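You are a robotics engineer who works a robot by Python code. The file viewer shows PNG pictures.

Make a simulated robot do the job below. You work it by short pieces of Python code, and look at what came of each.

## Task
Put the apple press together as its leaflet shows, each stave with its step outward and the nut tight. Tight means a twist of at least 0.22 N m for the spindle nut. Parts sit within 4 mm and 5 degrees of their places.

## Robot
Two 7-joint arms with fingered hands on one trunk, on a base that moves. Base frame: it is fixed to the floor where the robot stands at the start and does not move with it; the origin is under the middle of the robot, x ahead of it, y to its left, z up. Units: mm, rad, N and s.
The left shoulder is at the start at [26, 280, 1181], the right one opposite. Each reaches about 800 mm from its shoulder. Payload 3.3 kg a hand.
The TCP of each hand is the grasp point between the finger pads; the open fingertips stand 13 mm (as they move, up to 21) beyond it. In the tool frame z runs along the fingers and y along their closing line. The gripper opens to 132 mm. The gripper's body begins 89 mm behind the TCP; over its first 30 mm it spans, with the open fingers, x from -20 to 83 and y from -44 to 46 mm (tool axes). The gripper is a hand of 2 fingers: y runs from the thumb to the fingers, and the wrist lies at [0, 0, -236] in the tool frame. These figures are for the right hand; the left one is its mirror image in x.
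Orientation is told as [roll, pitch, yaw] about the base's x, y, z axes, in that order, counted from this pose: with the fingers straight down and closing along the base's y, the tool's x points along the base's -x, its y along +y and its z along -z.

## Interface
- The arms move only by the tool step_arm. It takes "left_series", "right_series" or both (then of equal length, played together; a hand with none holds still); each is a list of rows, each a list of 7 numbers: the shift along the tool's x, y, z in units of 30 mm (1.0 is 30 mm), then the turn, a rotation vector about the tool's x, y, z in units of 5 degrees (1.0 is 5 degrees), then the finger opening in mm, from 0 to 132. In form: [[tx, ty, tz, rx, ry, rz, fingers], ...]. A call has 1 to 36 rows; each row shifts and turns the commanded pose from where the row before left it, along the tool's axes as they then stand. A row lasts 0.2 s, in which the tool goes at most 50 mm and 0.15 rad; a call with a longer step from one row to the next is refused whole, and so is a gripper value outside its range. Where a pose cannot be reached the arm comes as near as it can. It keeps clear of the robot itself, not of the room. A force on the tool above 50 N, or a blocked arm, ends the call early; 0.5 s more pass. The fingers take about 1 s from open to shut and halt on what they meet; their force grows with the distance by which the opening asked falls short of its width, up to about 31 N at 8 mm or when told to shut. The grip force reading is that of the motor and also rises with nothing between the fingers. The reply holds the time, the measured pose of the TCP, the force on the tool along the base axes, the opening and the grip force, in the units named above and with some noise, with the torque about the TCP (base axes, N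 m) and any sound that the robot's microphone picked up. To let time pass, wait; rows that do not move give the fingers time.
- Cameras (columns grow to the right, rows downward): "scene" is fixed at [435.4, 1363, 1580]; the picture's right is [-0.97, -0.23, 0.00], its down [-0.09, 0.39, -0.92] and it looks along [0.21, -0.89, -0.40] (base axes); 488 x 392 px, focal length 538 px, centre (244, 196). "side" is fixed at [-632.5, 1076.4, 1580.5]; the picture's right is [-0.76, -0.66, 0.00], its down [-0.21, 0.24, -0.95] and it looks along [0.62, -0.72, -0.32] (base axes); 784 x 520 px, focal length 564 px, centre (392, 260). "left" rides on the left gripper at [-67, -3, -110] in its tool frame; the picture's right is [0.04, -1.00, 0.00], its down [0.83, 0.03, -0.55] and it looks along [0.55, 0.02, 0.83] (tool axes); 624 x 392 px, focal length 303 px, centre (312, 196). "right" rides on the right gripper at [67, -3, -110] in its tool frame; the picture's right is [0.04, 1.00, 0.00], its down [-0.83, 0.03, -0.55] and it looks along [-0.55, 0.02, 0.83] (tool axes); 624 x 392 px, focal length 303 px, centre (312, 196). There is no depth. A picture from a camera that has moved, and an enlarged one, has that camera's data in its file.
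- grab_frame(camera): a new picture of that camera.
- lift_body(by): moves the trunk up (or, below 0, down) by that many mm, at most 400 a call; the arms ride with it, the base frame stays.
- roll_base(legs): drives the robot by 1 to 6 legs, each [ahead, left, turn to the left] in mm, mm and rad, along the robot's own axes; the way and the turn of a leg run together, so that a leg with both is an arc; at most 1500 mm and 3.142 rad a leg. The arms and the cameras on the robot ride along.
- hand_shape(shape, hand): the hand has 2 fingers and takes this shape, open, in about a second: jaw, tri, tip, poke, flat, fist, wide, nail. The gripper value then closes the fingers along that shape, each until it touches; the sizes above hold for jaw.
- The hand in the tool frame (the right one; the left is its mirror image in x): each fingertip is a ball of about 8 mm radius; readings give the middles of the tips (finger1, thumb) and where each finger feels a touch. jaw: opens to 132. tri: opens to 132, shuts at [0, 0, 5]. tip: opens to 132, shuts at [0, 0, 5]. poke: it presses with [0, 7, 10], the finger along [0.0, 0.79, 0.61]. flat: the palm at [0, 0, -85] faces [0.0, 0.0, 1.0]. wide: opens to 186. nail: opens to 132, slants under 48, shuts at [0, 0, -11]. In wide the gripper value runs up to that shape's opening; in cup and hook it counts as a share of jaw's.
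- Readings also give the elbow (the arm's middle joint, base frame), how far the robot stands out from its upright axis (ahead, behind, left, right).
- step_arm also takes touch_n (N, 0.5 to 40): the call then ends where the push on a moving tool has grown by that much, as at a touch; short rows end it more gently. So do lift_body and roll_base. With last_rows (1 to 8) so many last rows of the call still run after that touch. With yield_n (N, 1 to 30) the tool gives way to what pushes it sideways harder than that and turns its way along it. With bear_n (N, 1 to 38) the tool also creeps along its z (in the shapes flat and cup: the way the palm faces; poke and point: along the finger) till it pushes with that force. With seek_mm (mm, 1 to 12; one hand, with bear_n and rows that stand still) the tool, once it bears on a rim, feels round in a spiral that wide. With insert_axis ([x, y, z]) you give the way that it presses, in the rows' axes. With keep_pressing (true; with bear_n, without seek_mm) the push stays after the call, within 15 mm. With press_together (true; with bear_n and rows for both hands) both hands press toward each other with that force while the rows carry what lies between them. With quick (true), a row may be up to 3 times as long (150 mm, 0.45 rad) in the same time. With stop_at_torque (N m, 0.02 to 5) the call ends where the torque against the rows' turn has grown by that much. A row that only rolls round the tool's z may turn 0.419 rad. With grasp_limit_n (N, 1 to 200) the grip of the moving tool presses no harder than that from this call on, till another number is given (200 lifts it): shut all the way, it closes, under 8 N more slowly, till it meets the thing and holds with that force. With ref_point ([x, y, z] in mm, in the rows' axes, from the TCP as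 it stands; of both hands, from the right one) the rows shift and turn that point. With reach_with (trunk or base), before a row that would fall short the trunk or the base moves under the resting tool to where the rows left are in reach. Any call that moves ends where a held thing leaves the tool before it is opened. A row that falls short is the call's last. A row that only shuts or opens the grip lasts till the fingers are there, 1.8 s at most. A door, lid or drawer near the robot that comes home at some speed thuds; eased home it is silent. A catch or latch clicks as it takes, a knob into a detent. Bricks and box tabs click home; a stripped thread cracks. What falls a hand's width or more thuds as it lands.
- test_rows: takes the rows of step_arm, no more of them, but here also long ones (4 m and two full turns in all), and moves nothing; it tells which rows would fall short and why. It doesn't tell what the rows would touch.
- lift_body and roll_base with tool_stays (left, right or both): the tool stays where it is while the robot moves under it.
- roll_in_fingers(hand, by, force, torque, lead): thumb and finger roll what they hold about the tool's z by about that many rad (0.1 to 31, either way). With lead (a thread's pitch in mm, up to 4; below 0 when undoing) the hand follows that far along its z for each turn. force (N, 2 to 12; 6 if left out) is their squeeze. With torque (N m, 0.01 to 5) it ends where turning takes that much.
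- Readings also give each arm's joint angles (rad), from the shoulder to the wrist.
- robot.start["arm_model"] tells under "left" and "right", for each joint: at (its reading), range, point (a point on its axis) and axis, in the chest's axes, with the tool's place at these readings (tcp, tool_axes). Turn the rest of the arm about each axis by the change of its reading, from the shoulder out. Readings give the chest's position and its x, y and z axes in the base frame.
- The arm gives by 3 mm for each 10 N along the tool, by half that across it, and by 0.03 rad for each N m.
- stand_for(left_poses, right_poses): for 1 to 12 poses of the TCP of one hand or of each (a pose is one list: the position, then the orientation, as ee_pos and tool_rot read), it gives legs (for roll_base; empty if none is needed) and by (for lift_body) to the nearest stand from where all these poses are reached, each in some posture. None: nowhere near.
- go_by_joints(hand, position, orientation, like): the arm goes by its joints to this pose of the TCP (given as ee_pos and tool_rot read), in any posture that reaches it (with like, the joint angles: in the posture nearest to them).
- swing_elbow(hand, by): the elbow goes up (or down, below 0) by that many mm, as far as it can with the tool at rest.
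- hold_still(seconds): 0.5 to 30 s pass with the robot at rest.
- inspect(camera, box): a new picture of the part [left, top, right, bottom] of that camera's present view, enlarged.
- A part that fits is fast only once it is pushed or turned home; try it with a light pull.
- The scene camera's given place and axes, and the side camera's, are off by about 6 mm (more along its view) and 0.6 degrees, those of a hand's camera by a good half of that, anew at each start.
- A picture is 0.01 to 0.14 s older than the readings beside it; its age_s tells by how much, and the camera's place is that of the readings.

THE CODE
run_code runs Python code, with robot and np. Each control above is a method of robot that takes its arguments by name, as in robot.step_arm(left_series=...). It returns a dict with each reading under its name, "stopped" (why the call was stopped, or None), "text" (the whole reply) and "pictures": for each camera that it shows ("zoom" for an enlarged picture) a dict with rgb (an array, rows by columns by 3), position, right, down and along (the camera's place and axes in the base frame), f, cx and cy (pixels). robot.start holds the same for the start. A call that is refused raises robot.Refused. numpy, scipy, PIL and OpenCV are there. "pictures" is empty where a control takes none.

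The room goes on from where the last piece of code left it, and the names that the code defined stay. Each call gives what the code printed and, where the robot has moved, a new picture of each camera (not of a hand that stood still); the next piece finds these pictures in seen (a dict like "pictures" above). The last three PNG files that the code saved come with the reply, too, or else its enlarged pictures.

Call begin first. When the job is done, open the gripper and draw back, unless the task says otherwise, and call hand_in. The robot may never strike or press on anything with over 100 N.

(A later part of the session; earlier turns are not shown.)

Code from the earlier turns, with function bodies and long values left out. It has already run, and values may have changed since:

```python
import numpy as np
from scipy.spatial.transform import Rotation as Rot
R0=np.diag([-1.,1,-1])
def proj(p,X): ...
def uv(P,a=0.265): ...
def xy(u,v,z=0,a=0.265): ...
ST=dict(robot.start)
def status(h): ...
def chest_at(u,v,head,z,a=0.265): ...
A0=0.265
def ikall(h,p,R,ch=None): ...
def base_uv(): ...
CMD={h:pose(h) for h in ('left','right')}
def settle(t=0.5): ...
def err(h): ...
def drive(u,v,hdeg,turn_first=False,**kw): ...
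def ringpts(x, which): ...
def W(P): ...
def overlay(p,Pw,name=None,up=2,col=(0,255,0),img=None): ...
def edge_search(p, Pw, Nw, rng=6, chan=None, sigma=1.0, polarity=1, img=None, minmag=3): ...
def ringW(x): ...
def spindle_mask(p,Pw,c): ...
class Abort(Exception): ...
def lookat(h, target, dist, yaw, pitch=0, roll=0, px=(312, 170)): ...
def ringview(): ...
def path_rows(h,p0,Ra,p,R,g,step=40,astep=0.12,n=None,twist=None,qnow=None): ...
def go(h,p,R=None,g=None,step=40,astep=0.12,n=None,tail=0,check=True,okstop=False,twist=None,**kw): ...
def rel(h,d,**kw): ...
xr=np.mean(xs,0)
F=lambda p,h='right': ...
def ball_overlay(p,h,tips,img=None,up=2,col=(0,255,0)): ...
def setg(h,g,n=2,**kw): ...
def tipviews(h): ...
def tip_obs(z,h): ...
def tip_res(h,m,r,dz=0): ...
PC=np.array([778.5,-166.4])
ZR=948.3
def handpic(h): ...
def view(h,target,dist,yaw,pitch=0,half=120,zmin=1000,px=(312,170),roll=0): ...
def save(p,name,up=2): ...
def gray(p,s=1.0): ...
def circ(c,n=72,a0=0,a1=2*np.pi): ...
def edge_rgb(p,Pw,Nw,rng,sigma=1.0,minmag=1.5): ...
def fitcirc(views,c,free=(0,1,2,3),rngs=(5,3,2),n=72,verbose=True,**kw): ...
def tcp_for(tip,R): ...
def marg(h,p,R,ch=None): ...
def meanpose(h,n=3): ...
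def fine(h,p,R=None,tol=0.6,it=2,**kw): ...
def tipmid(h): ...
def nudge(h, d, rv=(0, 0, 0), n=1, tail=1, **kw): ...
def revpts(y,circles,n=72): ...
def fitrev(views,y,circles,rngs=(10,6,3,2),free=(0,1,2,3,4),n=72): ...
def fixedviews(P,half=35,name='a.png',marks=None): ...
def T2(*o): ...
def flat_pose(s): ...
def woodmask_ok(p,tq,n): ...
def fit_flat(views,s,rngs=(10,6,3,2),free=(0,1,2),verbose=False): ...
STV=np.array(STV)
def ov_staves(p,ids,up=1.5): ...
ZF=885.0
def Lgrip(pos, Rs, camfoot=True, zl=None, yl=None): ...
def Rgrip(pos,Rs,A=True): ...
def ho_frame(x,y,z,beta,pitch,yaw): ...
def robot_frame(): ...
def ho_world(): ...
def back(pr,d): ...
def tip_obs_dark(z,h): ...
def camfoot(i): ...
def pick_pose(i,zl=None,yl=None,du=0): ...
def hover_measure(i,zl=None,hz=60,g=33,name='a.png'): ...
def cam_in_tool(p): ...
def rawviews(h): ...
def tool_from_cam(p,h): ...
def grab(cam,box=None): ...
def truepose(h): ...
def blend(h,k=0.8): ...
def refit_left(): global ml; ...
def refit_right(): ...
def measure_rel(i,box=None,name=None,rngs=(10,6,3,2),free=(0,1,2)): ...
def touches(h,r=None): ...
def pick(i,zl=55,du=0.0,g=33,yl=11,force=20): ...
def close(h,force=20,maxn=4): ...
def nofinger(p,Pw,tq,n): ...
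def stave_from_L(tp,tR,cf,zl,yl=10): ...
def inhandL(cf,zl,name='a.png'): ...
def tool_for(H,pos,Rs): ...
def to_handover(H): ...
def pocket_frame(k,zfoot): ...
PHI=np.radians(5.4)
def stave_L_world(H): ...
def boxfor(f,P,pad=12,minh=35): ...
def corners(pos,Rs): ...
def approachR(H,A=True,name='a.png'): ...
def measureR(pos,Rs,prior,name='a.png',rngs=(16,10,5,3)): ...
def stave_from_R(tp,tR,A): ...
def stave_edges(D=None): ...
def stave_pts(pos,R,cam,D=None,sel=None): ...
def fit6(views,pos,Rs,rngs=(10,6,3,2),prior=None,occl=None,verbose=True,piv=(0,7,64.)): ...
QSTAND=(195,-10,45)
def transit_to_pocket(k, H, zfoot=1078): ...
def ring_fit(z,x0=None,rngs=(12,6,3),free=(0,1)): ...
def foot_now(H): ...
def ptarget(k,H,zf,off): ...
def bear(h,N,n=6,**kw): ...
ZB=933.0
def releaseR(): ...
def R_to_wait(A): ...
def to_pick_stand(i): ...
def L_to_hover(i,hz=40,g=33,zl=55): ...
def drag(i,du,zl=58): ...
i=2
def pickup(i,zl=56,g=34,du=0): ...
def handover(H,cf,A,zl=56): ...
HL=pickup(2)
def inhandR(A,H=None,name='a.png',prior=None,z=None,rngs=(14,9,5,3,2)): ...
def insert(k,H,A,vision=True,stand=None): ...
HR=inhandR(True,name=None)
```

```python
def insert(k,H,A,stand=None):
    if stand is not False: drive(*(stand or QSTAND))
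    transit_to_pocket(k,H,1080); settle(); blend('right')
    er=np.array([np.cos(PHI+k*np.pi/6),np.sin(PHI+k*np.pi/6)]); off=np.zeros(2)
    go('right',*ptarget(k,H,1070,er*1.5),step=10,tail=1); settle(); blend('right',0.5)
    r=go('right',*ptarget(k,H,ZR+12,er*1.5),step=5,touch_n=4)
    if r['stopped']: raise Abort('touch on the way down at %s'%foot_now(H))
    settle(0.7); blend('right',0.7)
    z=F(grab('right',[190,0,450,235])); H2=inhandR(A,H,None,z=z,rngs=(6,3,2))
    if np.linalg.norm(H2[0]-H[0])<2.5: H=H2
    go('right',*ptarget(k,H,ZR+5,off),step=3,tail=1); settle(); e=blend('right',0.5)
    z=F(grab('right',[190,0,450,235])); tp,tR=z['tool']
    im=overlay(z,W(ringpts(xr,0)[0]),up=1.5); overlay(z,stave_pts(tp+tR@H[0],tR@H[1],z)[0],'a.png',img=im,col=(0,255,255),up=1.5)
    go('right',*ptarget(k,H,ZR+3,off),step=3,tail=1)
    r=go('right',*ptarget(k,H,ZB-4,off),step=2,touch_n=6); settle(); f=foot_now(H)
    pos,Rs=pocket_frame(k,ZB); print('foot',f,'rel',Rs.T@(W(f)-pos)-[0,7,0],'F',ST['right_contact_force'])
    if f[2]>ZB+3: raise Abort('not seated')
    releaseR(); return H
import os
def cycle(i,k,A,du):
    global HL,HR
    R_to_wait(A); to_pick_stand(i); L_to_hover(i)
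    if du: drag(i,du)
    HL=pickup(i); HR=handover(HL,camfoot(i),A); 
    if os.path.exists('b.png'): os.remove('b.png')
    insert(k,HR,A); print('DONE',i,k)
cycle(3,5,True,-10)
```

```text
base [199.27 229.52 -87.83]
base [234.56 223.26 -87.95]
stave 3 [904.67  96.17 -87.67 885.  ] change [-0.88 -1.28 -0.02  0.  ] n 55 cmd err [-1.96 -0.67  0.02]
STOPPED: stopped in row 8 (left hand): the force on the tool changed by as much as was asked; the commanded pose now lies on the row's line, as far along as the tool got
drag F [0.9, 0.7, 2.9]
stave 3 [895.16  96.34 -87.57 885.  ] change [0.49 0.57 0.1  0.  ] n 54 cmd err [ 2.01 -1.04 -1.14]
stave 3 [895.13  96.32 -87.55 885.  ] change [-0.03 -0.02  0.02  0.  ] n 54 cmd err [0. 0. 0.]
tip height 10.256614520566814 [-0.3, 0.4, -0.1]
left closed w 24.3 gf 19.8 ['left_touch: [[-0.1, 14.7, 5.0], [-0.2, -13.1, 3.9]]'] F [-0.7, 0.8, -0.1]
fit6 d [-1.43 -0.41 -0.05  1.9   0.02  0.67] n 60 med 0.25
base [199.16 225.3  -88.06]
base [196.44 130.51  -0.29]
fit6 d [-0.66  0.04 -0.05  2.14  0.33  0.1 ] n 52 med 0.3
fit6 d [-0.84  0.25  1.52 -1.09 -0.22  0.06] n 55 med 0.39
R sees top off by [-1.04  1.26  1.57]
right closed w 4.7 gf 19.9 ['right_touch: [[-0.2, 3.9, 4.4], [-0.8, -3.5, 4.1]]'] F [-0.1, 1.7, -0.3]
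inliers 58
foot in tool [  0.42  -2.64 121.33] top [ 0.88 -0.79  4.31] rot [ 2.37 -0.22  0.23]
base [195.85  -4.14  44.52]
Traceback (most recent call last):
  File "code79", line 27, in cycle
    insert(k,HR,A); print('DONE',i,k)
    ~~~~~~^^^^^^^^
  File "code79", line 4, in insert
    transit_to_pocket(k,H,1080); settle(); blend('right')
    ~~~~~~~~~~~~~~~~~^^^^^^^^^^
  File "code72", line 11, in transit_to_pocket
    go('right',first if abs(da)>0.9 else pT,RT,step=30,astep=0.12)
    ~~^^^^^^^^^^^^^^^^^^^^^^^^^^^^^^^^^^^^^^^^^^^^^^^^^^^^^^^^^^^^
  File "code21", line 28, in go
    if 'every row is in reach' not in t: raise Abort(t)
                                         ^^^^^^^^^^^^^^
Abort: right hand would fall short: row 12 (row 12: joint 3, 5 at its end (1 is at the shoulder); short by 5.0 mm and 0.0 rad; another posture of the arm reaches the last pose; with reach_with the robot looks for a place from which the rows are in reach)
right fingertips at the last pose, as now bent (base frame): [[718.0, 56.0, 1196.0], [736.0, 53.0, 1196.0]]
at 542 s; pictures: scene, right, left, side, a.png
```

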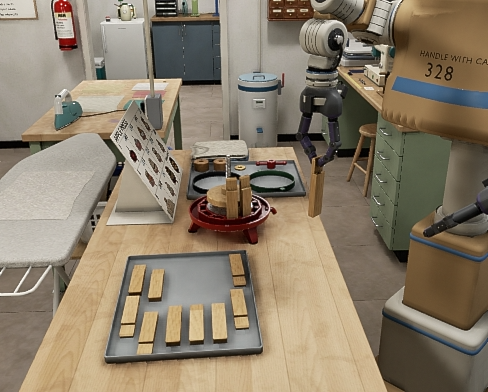

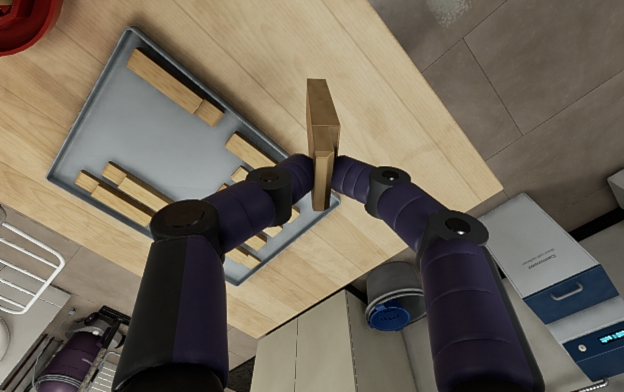

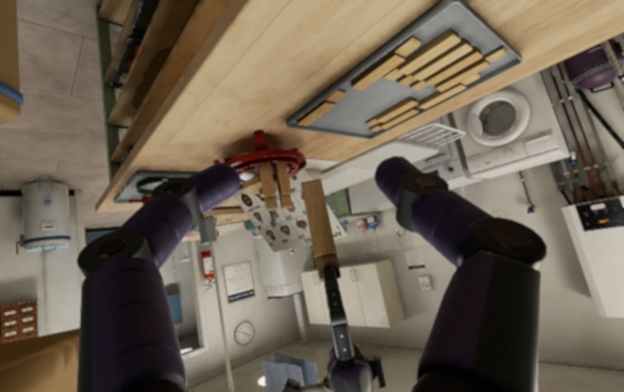

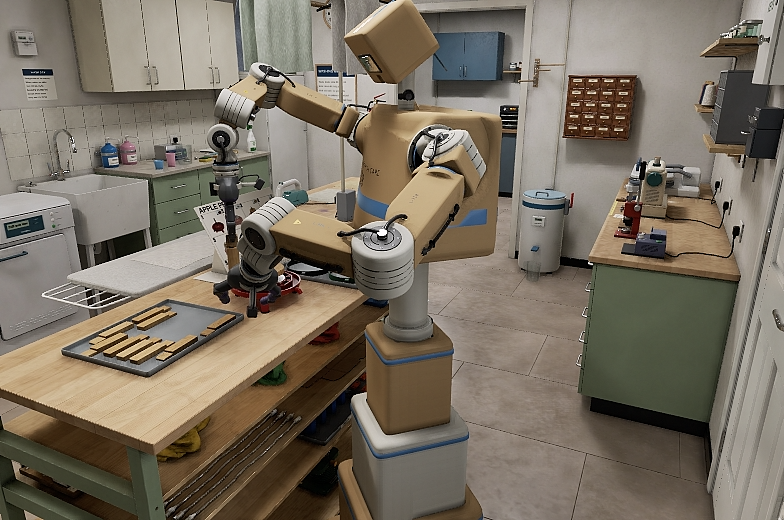

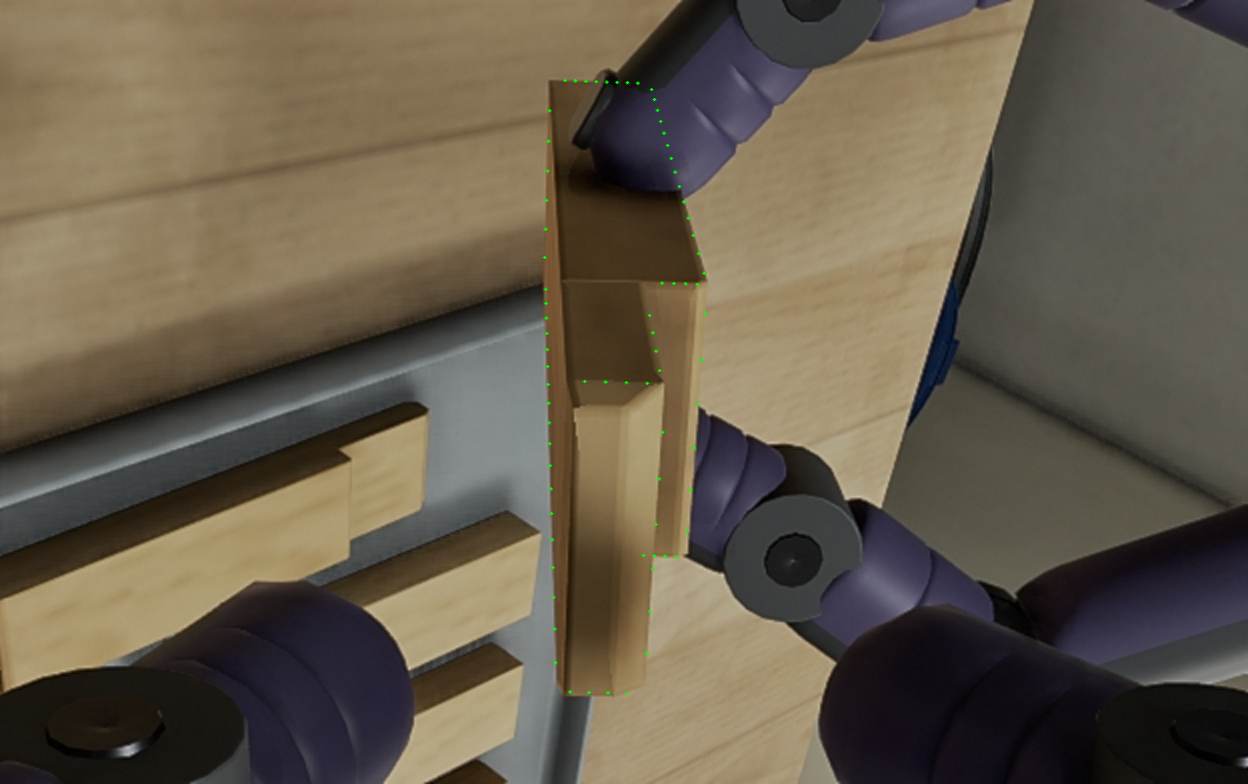

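```python
def qstand(k):
    a=PHI+k*np.pi/6; up,vp=PC+70*np.array([np.cos(a),np.sin(a)])
    if up<765: return (min(196,up-561),vp+34,35)
    return (196,vp+110,45)
for k in range(12):
    u0,v0,hd=qstand(k); ch=chest_at(u0,v0,A0+np.radians(hd),1427)
    o=[]
    for zf in (933,1080):
        q,m,el=ikall('right',*Rgrip(*pocket_frame(k,zf),k>2),ch); f=q[:,0]>1.3
        o.append((m[f].max().round(2),q[f][0][6].round(1)) if f.any() else None)
    print(k,np.round(qstand(k)),[(float(a[0]),float(a[1])) if a else None for a in o])
insert(5,HR,True,qstand(5))
```

```text
0 [196. -50.  45.] [(0.43, 0.7), (0.45, 0.6)]
1 [196. -16.  45.] [(0.44, 0.2), (0.47, 0.1)]
2 [196.   7.  45.] [(0.44, -0.4), (0.48, -0.5)]
3 [196.  13.  45.] [(0.43, 2.1), (0.41, 2.0)]
4 [177. -75.  35.] [(0.38, 0.8), (0.24, 0.8)]
5 [ 154. -103.   35.] [(0.38, 0.3), (0.24, 0.3)]
6 [ 148. -139.   35.] [(0.38, -0.3), (0.24, -0.2)]
7 [ 160. -173.   35.] [(0.38, -0.8), (0.24, -0.8)]
8 [ 188. -196.   35.] [(0.38, -1.3), (0.24, -1.3)]
9 [ 196. -126.   45.] [(0.44, -1.0), (0.43, -1.1)]
10 [ 196. -113.   45.] [(0.44, -1.4), (0.48, -1.6)]
11 [196. -86.  45.] [(0.43, -1.9), (0.46, -2.0)]
base [ 154.34 -101.36   35.41]
fit6 d [ 0.32 -0.02 -0.07 -0.32  0.   -0.16] n 58 med 0.43
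foot in tool [  0.1   -3.33 121.38] top [ 0.56 -0.82  4.37] rot [ 2.7  -0.23  0.39]
STOPPED: stopped in row 12 (right hand): the force on the tool changed by as much as was asked; the commanded pose now lies on the row's line, as far along as the tool got
foot [ 712.33 -135.41  934.17] rel [0.63 0.06 1.17] F [0.1, -1.1, 2.4]
at 564 s; pictures: scene, right, left, side, a.png
```

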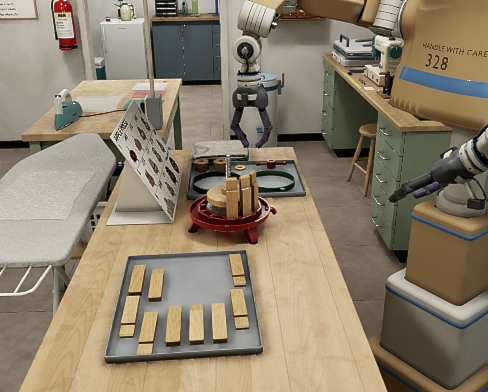

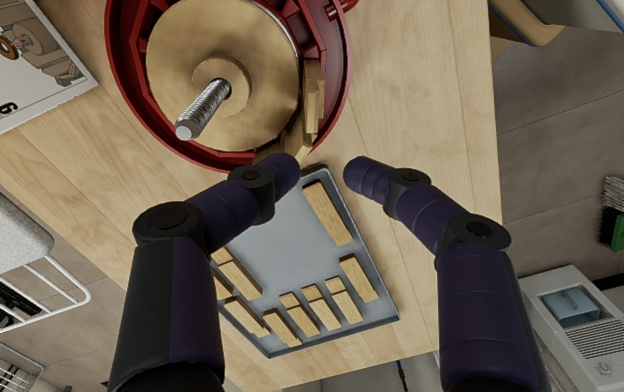

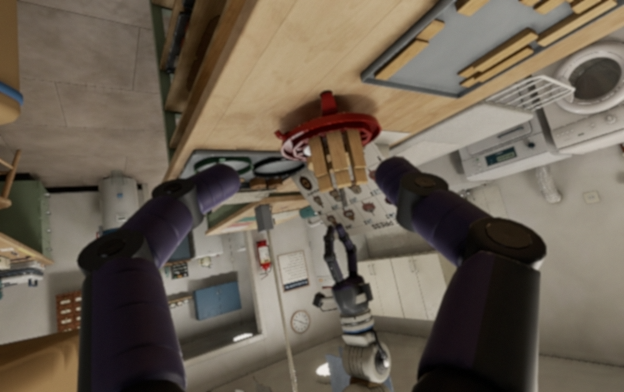

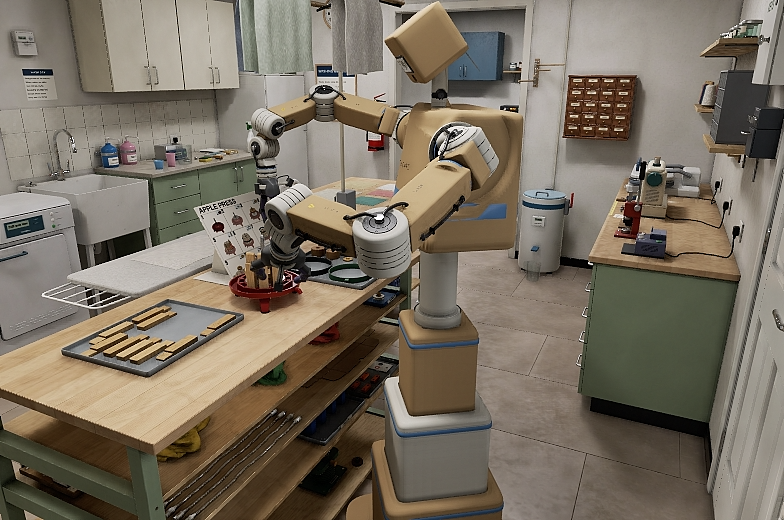

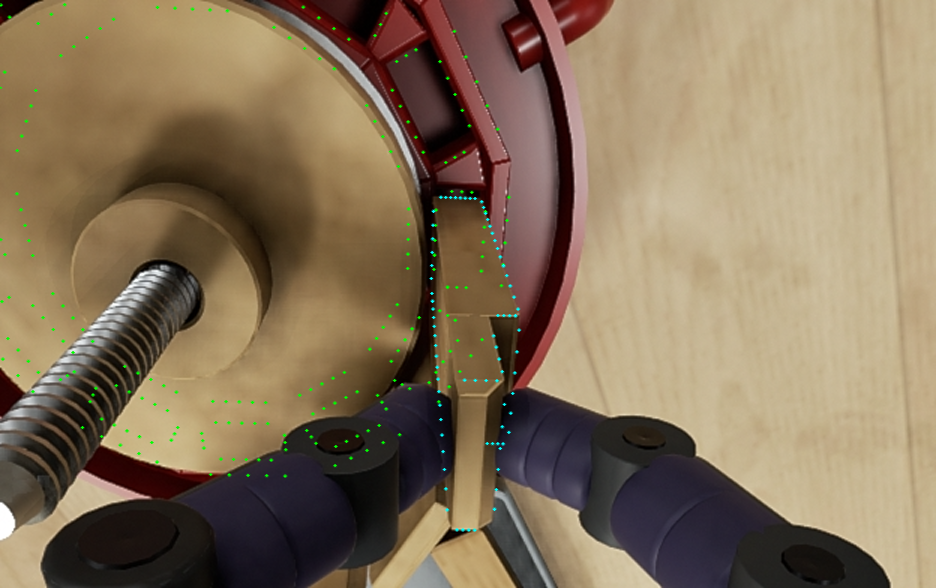

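```python
ZB=934.0
def cycle(i,k,A,du):
    global HL,HR
    R_to_wait(A); to_pick_stand(i); L_to_hover(i)
    if du: drag(i,du)
    HL=pickup(i); HR=handover(HL,camfoot(i),A)
    if A and os.path.exists('b.png'): os.remove('b.png')
    insert(k,HR,A,qstand(k)); print('DONE',i,k)
cycle(4,2,False,-10)
```

```text
base [201.1  196.18 -88.41]
base [234.17 192.8  -88.58]
stave 4 [950.05 123.14 -87.67 885.  ] change [ 0.07 -1.33 -0.11  0.  ] n 54 cmd err [ 2.   -2.09 -3.19]
STOPPED: stopped in row 9 (left hand): the force on the tool changed by as much as was asked; the commanded pose now lies on the row's line, as far along as the tool got
drag F [0.8, 1.0, 2.8]
stave 4 [942.57 123.29 -87.68 885.  ] change [ 2.51  0.56 -0.01  0.  ] n 50 cmd err [ 2.46 -0.4  -1.87]
stave 4 [942.6  123.3  -87.72 885.  ] change [ 0.04  0.01 -0.04  0.  ] n 50 cmd err [0. 0. 0.]
tip height 11.331208607668145 [-0.2, 0.1, -0.1]
left closed w 24.7 gf 20.4 ['left_touch: [[-0.1, 14.4, 3.5], [-0.2, -13.1, 3.7]]'] F [0.9, -0.7, -0.2]
fit6 d [-0.85 -0.64 -0.8   1.56  0.29 -0.42] n 60 med 0.25
base [197.5  193.22 -88.41]
base [193.93 127.77   0.29]
fit6 d [-0.78 -0.5  -0.91  2.07  0.35 -1.13] n 57 med 0.33
fit6 d [ 0.9  -0.65  1.88 -1.4   0.01  1.12] n 57 med 0.37
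R sees top off by [0.96 0.65 1.94]
right closed w 3.4 gf 19.9 ['right_touch: [[0.1, 5.0, 4.4], [0.3, -3.3, 3.7]]'] F [-0.2, 1.5, 0.0]
inliers 55
foot in tool [ -0.08  -4.66 121.31] top [0.86 0.4  4.38] rot [ 1.01 -0.46 -0.16]
base [198.16   8.19  44.75]
fit6 d [ 0.24  0.06  0.01 -0.02 -0.07  0.01] n 57 med 0.49
foot in tool [  0.29  -4.67 121.3 ] top [1.1  0.34 4.37] rot [ 0.99 -0.39 -0.17]
STOPPED: stopped in row 11 (right hand): the force on the tool changed by as much as was asked; the commanded pose now lies on the row's line, as far along as the tool got
foot [ 810.1  -101.38  934.08] rel [ 1.67 -0.73  0.08] F [0.2, -0.1, 1.6]
DONE 4 2
at 659 s; pictures: scene, right, left, side, b.png, a.png
```

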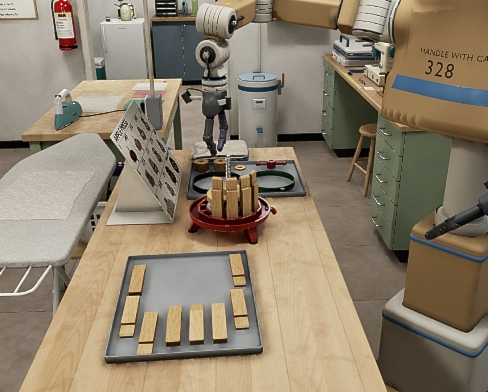

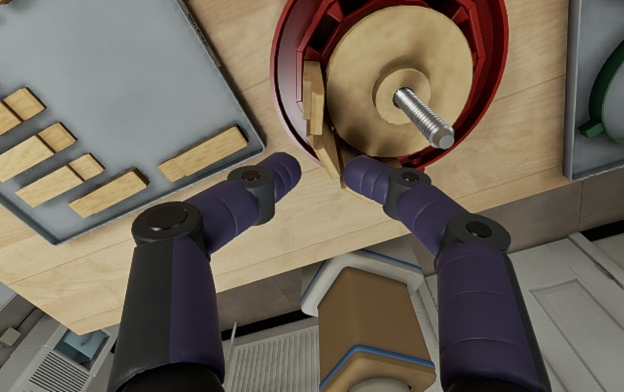

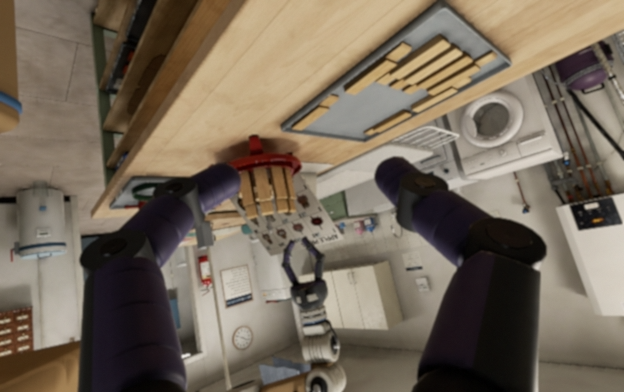

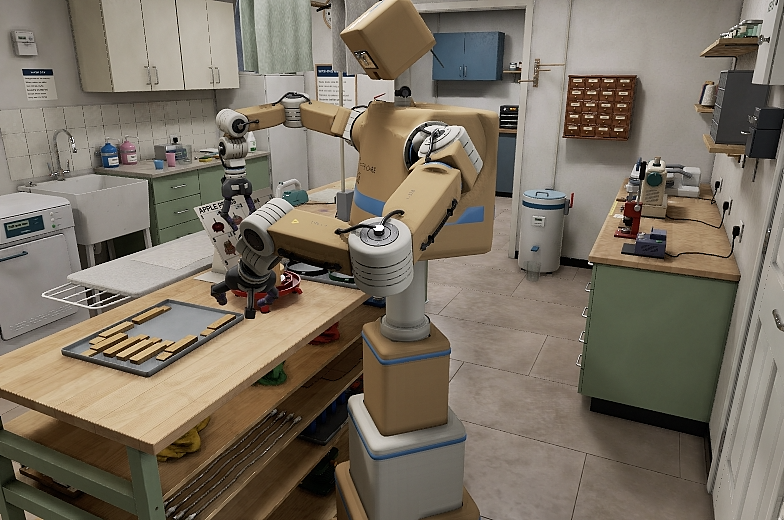

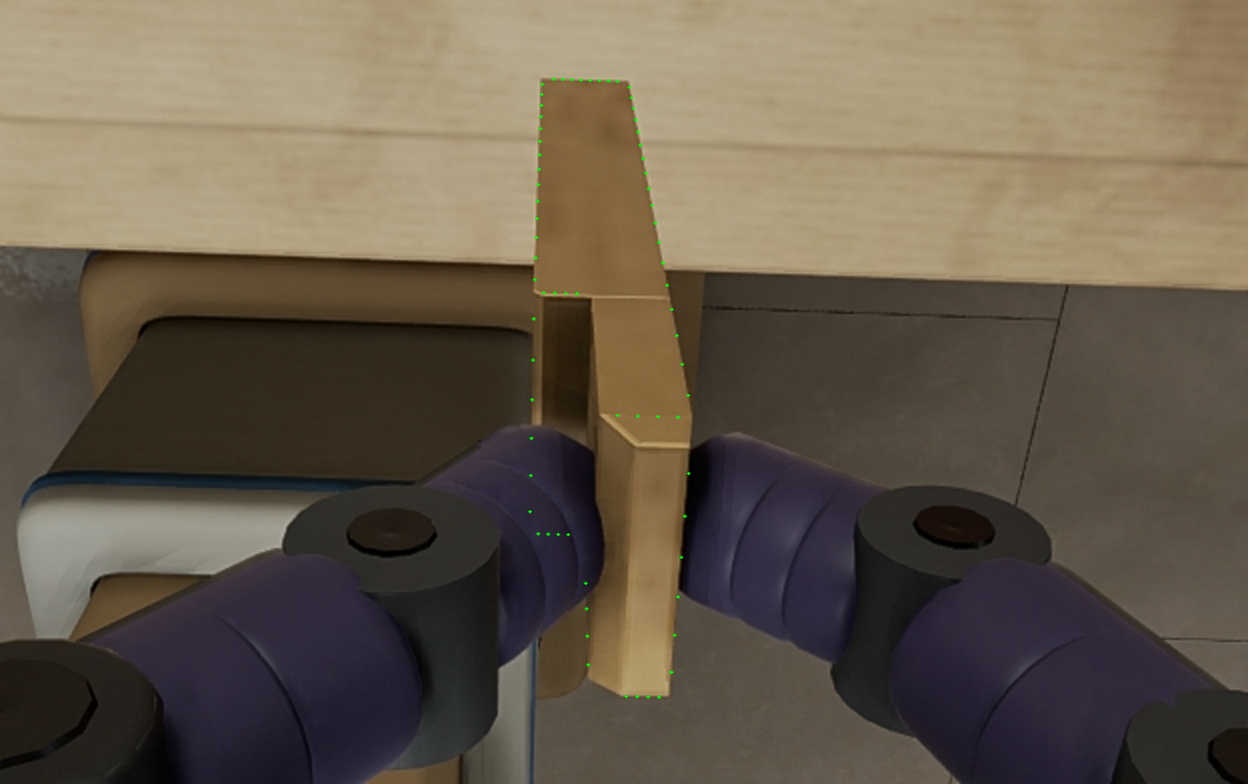

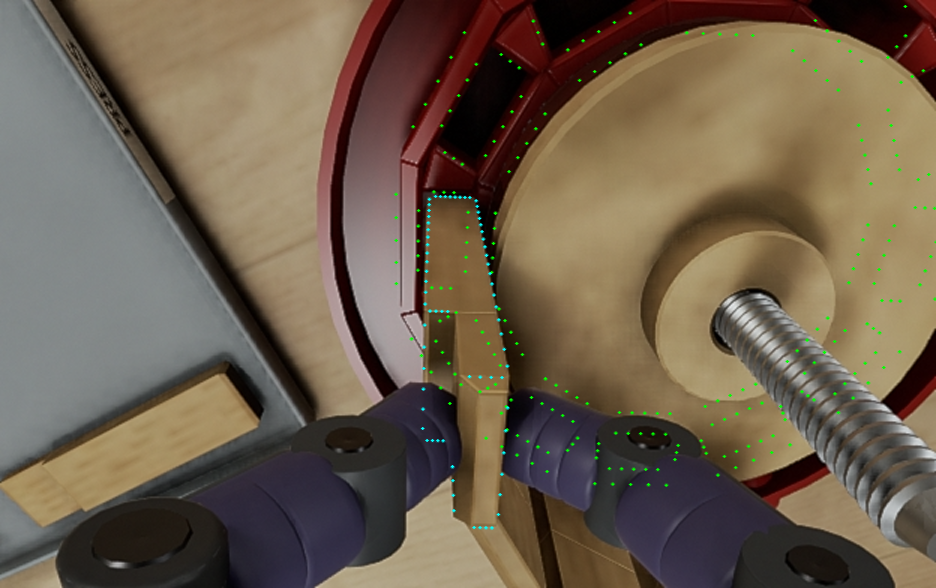

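```python
def cycle(i,k,A,du):
    global HL,HR
    R_to_wait(A); to_pick_stand(i); L_to_hover(i)
    if du: drag(i,du)
    HL=pickup(i); HR=handover(HL,camfoot(i),A)
    if os.path.exists('b.png'): os.remove('b.png')
    insert(k,HR,A,qstand(k)); print('DONE',i,k)
cycle(5,1,False,-16)
```

```text
base [203.42 169.23 -86.92]
base [234.02 170.87 -87.83]
stave 5 [998.12 100.12 -87.51 885.  ] change [ 1.48 -0.88  0.08  0.  ] n 54 cmd err [ 2.24 -2.01 -3.79]
STOPPED: stopped in row 9 (left hand): the force on the tool changed by as much as was asked; the commanded pose now lies on the row's line, as far along as the tool got
drag F [-0.1, -0.1, 2.7]
stave 5 [981.62 100.08 -87.77 885.  ] change [-0.52  0.66 -0.26  0.  ] n 50 cmd err [-0.1  -0.87 -0.54]
stave 5 [981.62 100.09 -87.58 885.  ] change [0.   0.01 0.18 0.  ] n 51 cmd err [0. 0. 0.]
tip height 9.387271245524516 [0.5, -0.4, 0.9]
left closed w 24.4 gf 19.3 ['left_touch: [[0.6, 15.2, 5.1], [-0.6, -12.6, 4.1]]'] F [-0.4, 0.6, 0.3]
fit6 d [-1.59  0.4   0.15  0.84  0.02  0.1 ] n 56 med 0.3
base [194.18 172.57 -87.72]
base [204.24 127.56  -1.55]
fit6 d [-1.23  0.67  0.09  1.35  0.15 -0.51] n 53 med 0.42
fit6 d [ 1.42 -1.41  3.22 -0.87  0.16 -0.09] n 51 med 0.48
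R sees top off by [ 1.57 -0.61  3.26]
right closed w 3.3 gf 20.1 ['right_touch: [[0.1, 2.9, 5.7], [-0.1, -4.0, 4.2]]'] F [0.4, 1.0, 0.5]
inliers 51
foot in tool [ -0.34  -4.1  120.59] top [ 0.72 -0.91  3.6 ] rot [ 0.09 -0.51 -0.16]
base [196.39 -15.89  43.77]
fit6 d [ 0.14 -0.1  -0.11  0.77 -0.08 -0.04] n 60 med 0.37
foot in tool [ -0.03  -5.58 120.65] top [ 0.86 -0.82  3.71] rot [ 0.87 -0.43 -0.12]
STOPPED: stopped in row 11 (right hand): the force on the tool changed by as much as was asked; the commanded pose now lies on the row's line, as far along as the tool got
foot [ 837.   -125.57  934.07] rel [ 0.61 -1.66  0.07] F [1.1, 0.9, 0.6]
DONE 5 1
at 753 s; pictures: scene, right, left, side, a.png
```

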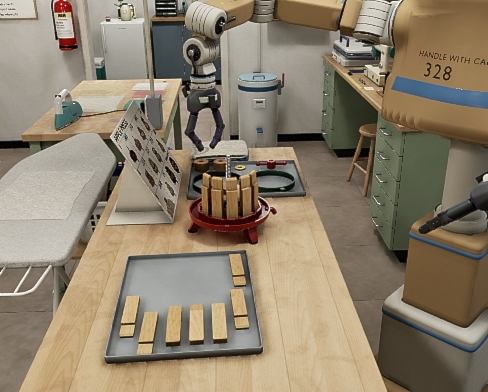

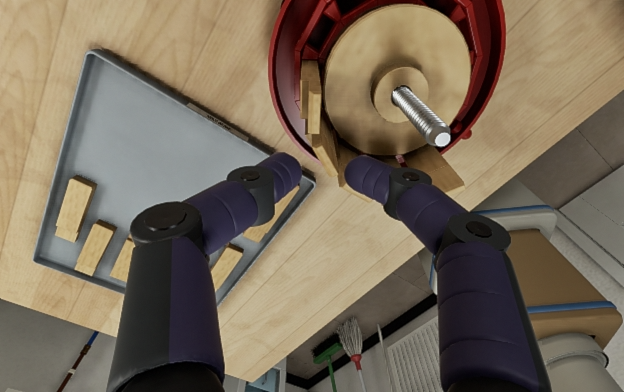

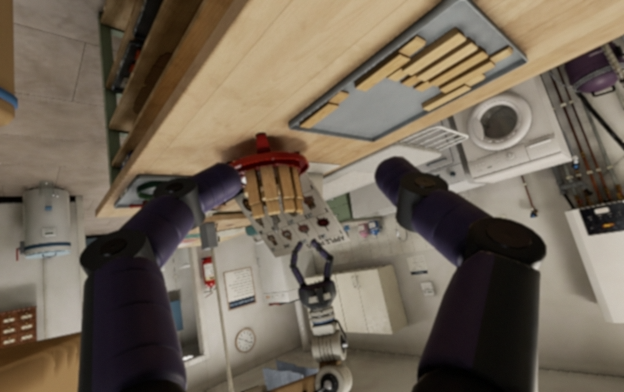

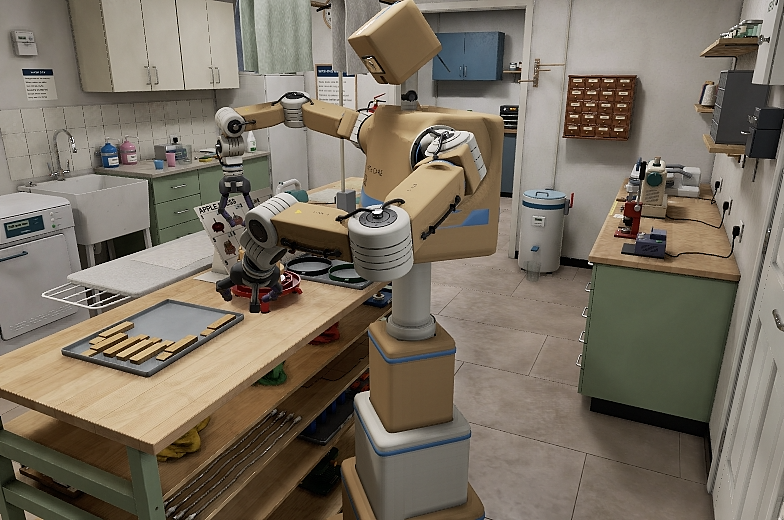

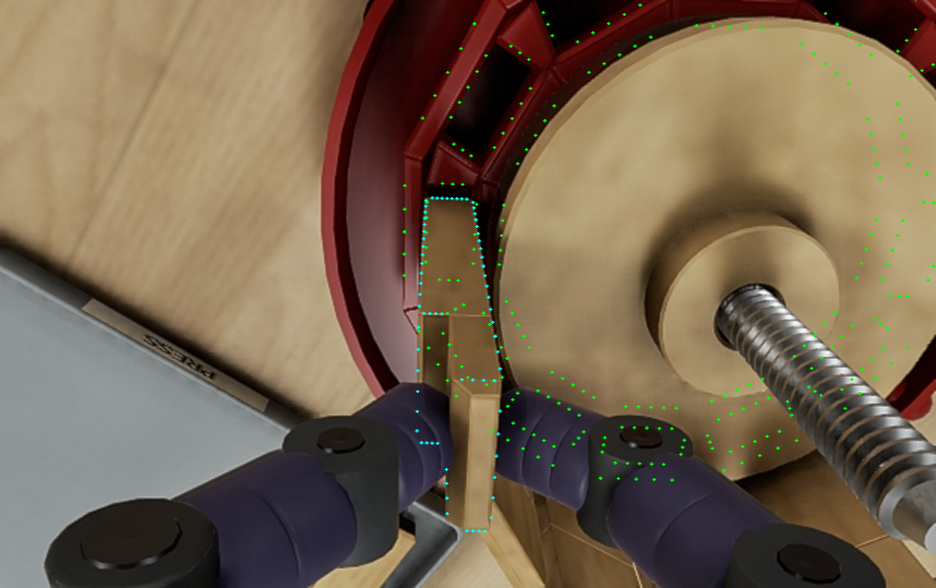

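```python
i=0
R_to_wait(False); to_pick_stand(i); L_to_hover(i); drag(i,16)
HL=pickup(i); print(HL)
to_handover(HL); status('left')
```

```text
base [200.03 203.31 -89.04]
stave 0 [764.68  73.47  94.53 885.  ] change [-2.7   0.41  2.18  0.  ] n 46 cmd err [ 2.71 -1.54  0.87]
STOPPED: stopped in row 8 (left hand): the force on the tool changed by as much as was asked; the commanded pose now lies on the row's line, as far along as the tool got
drag F [-0.5, -0.9, 2.5]
stave 0 [776.88  73.03  94.53 885.  ] change [-3.75 -1.71 -0.01  0.  ] n 56 cmd err [ 2.21 -0.45 -0.2 ]
stave 0 [776.97  73.08  94.56 885.  ] change [0.09 0.05 0.04 0.  ] n 55 cmd err [0. 0. 0.]
tip height 8.327488225111892 [-0.4, -0.5, -0.7]
left closed w 25.4 gf 20.8 ['left_touch: [[0.1, 13.5, 3.9], [-0.3, -14.2, 4.1]]'] F [1.0, -0.2, 0.1]
fit6 d [ 0.65  1.35  0.22  0.46 -0.32  0.13] n 48 med 0.25
(array([55.83,  0.42, 13.13]), array([[-0.01, -0.01, -1.  ],
       [ 1.  , -0.  , -0.01],
       [-0.  , -1.  ,  0.01]]))
left pos [ 284.6 -143.6 1062.4] rot [0.239, -0.774, -3.022] F [0.3, 0.3, -0.5] M [-0.02, 0.0, 0.01] w 25.1 gf 20.1 q [ 0.97  0.51 -1.23  1.57 -0.88 -0.08  2.24]
at 795 s; pictures: scene, right, left, side, a.png
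```

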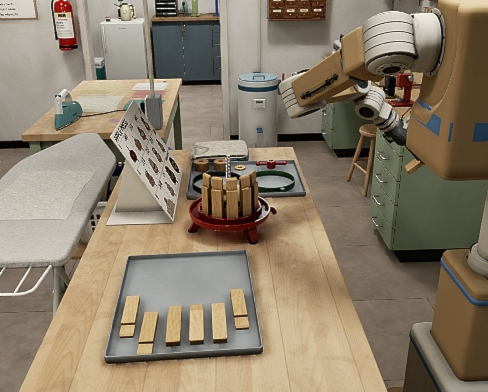

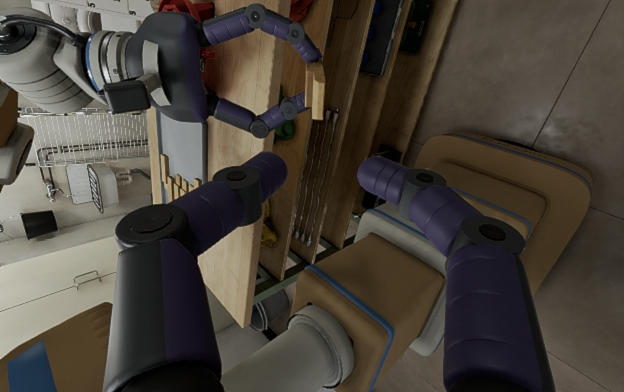

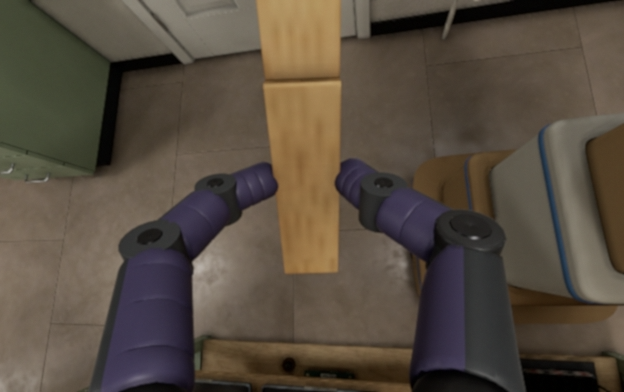

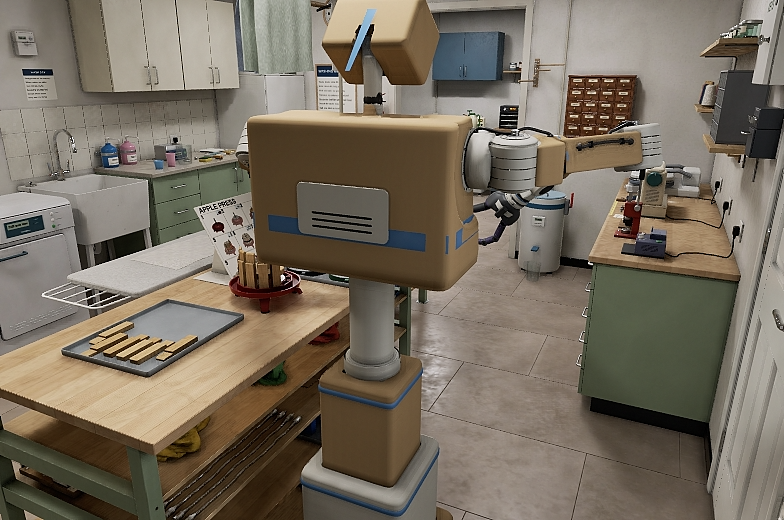

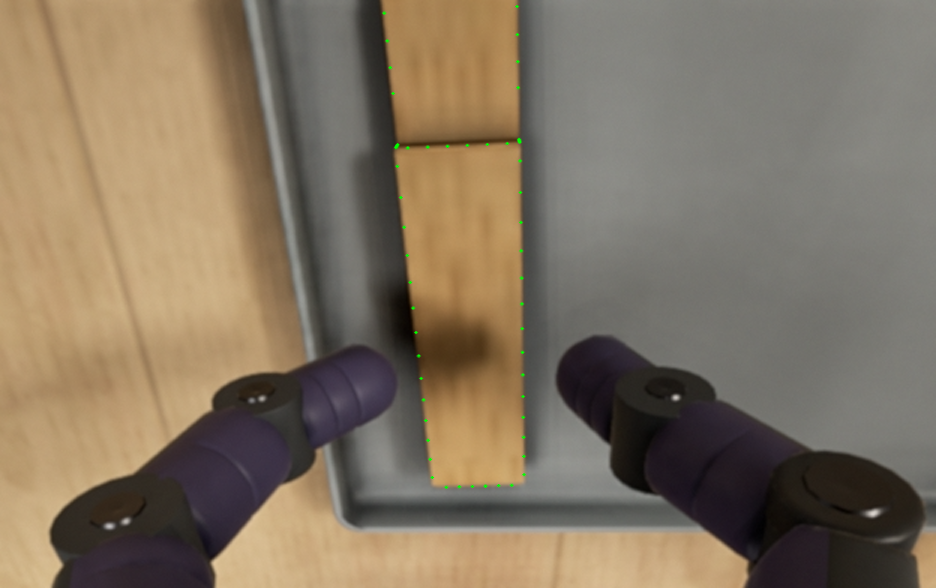

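```python
HR=handover(HL,False,False)
if os.path.exists('b.png'): os.remove('b.png')
insert(0,HR,False,qstand(0))
```

```text
base [198.15 129.94   0.4 ]
fit6 d [ 1.27  1.82  0.04  0.51 -0.29  0.16] n 47 med 0.31
fit6 d [-0.43 -0.84  2.61  0.4   0.02 -1.16] n 54 med 0.27
R sees top off by [-0.47 -1.21  2.59]
right closed w 4.4 gf 20.4 ['right_touch: [[0.0, 4.3, 5.6], [-0.2, -4.2, 5.0]]'] F [-0.4, 0.6, -0.4]
inliers 50
foot in tool [ -0.38  -4.47 121.16] top [0.97 0.06 4.21] rot [ 0.75 -0.65 -0.35]
base [195.69 -45.96  45.26]
fit6 d [ 0.11  0.1   0.01  0.47 -0.08 -0.16] n 55 med 0.46
foot in tool [ -0.1   -5.53 121.11] top [ 1.08 -0.04  4.21] rot [ 1.22 -0.57 -0.18]
STOPPED: stopped in row 11 (right hand): the force on the tool changed by as much as was asked; the commanded pose now lies on the row's line, as far along as the tool got
foot [ 851.48 -158.88  933.5 ] rel [-0.62  0.36 -0.5 ] F [0.5, -0.6, 2.0]
at 846 s; pictures: scene, right, left, side, a.png
```

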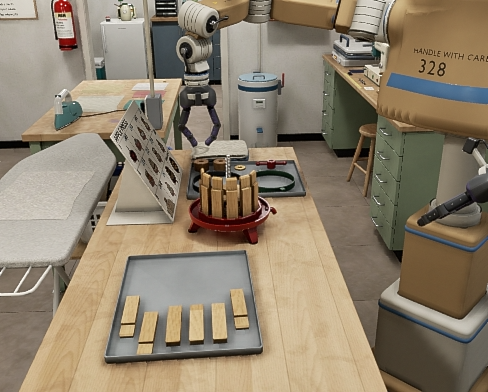

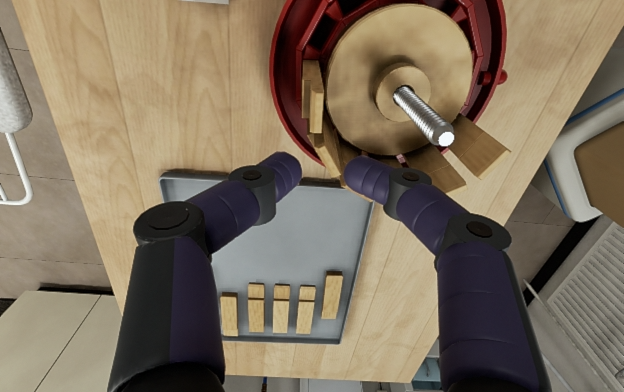

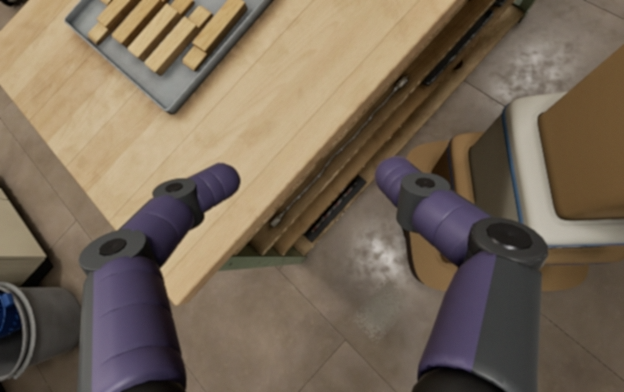

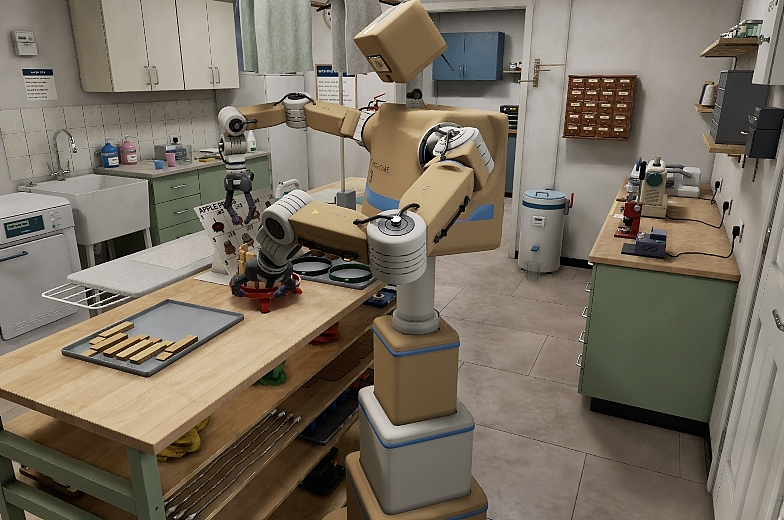

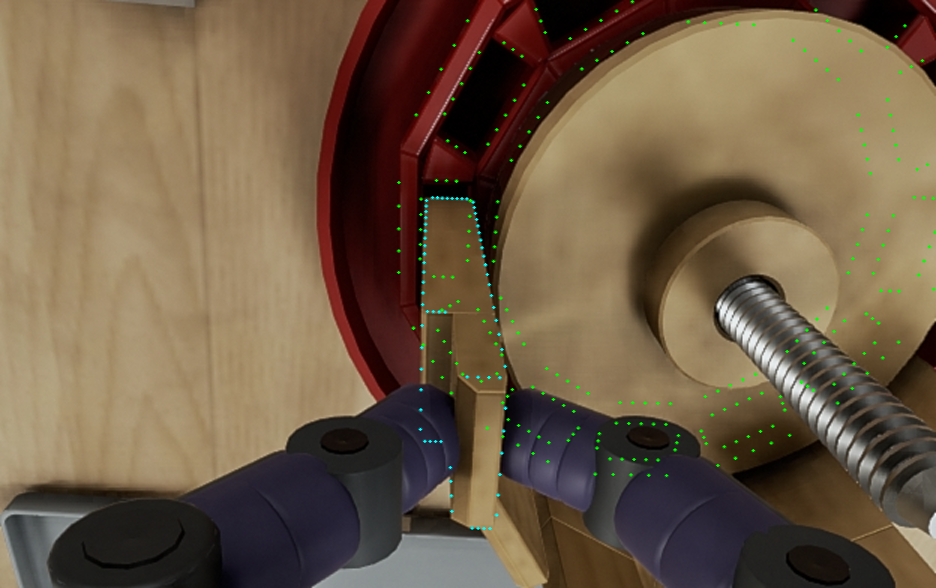

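```python
def drag(i,du,dv=0,zl=58):
    measure_rel(i); p,R=pick_pose(i,zl)
    go('left',p+[0,0,19],R,g=2,tail=3)
    r=go('left',p+[0,0,5],R,step=1.5,touch_n=2.0)
    if not r['stopped']: raise Abort('no touch on stave top')
    d=R[:,1]*np.sign(uv(R[:,1])[0])*du+R[:,0]*np.sign(uv(R[:,0])[1])*dv
    r=go('left',CMD['left'][0]+d,step=2 if np.linalg.norm(d)<40 else 4,tail=1,bear_n=3.0); print('drag F',ST['left_contact_force'])
    go('left',CMD['left'][0]+[0,0,28],step=8); STV[i][:2]+=uv(d)[:2]; setg('left',33,2); settle()
    return measure_rel(i,name='a.png',rngs=(30,16,8,4,2))
i=8
R_to_wait(True); drive(198,340,-88); L_to_hover(i); drag(i,0,-100)
```

```text
base [199.04 336.72 -88.52]
stave 8 [852.26 273.77 -87.61 885.  ] change [ 0.08 -1.03 -0.02  0.  ] n 54 cmd err [ 2.19 -0.98 -0.05]
STOPPED: stopped in row 8 (left hand): the force on the tool changed by as much as was asked; the commanded pose now lies on the row's line, as far along as the tool got
drag F [-0.5, 0.4, 3.0]
stave 8 [854.72 173.69 -87.33 885.  ] change [-1.72 -0.16  0.28  0.  ] n 54 cmd err [ 0.8   0.22 -1.12]
at 879 s; pictures: scene, right, left, side, a.png
```

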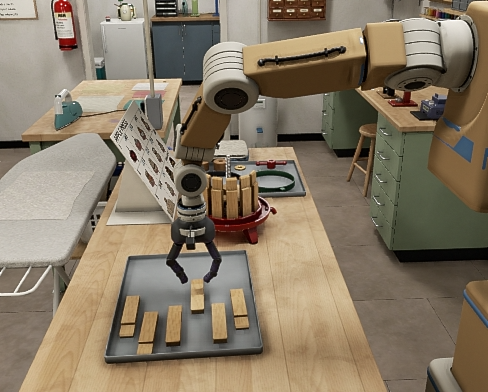

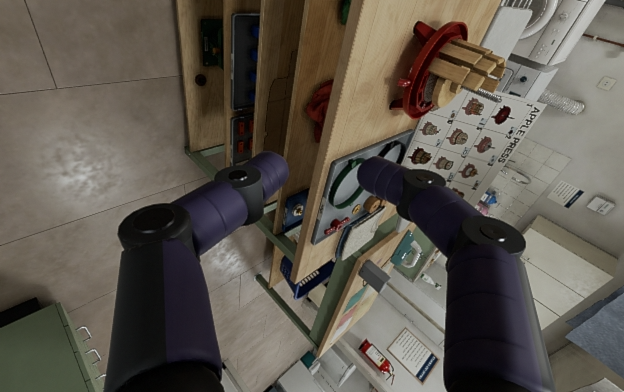

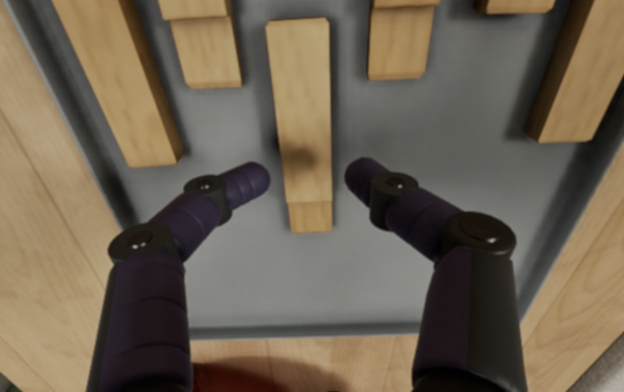

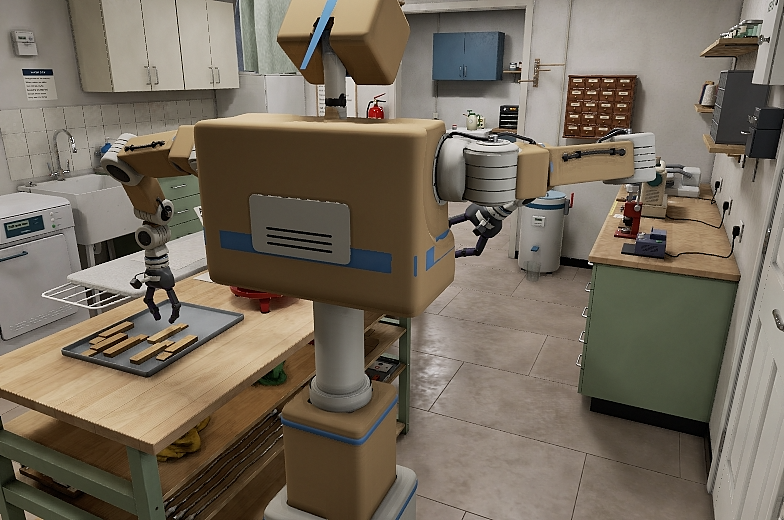

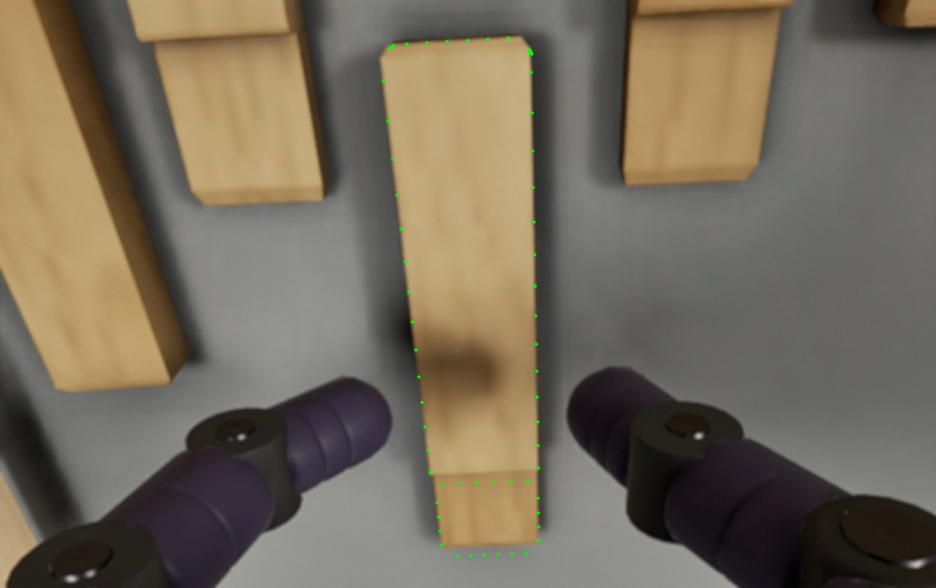

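```python
HL=pickup(8); HR=handover(HL,True,True)
if os.path.exists('b.png'): os.remove('b.png')
insert(6,HR,True,qstand(6))
```

```text
stave 8 [854.72 173.69 -87.37 885.  ] change [ 0.    0.   -0.03  0.  ] n 54 cmd err [0. 0. 0.]
tip height 10.51089698708779 [0.1, -0.1, 0.4]
left closed w 24.3 gf 20.3 ['left_touch: [[0.3, 13.8, 5.3], [0.2, -13.7, 4.4]]'] F [0.2, 0.0, -0.6]
fit6 d [-0.9  -1.04 -0.19  1.3   0.15 -0.51] n 62 med 0.27
base [203.28 130.52   1.03]
fit6 d [-0.78 -0.73 -0.24  2.33  0.15 -0.83] n 58 med 0.38
fit6 d [-1.63  0.23  1.13 -1.4   0.05  1.28] n 56 med 0.35
R sees top off by [-1.53  1.53  1.19]
right closed w 5.0 gf 19.4 ['right_touch: [[0.8, 4.8, 3.6], [-0.2, -2.4, 3.8]]'] F [-0.9, 2.8, -0.1]
inliers 58
foot in tool [  0.12  -2.24 120.66] top [0.33 0.09 3.64] rot [ 2.61 -0.1   0.21]
base [ 142.92 -135.05   34.84]
fit6 d [ 0.44 -0.24 -0.22  1.2   0.15 -0.25] n 57 med 0.26
foot in tool [ -0.04  -0.05 120.89] top [-0.12 -0.16  3.85] rot [1.41 0.05 0.46]
STOPPED: stopped in row 11 (right hand): the force on the tool changed by as much as was asked; the commanded pose now lies on the row's line, as far along as the tool got
foot [ 706.51 -173.07  934.13] rel [ 0.14 -0.7   0.13] F [0.2, -0.3, 2.5]
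at 939 s; pictures: scene, right, left, side, a.png
```

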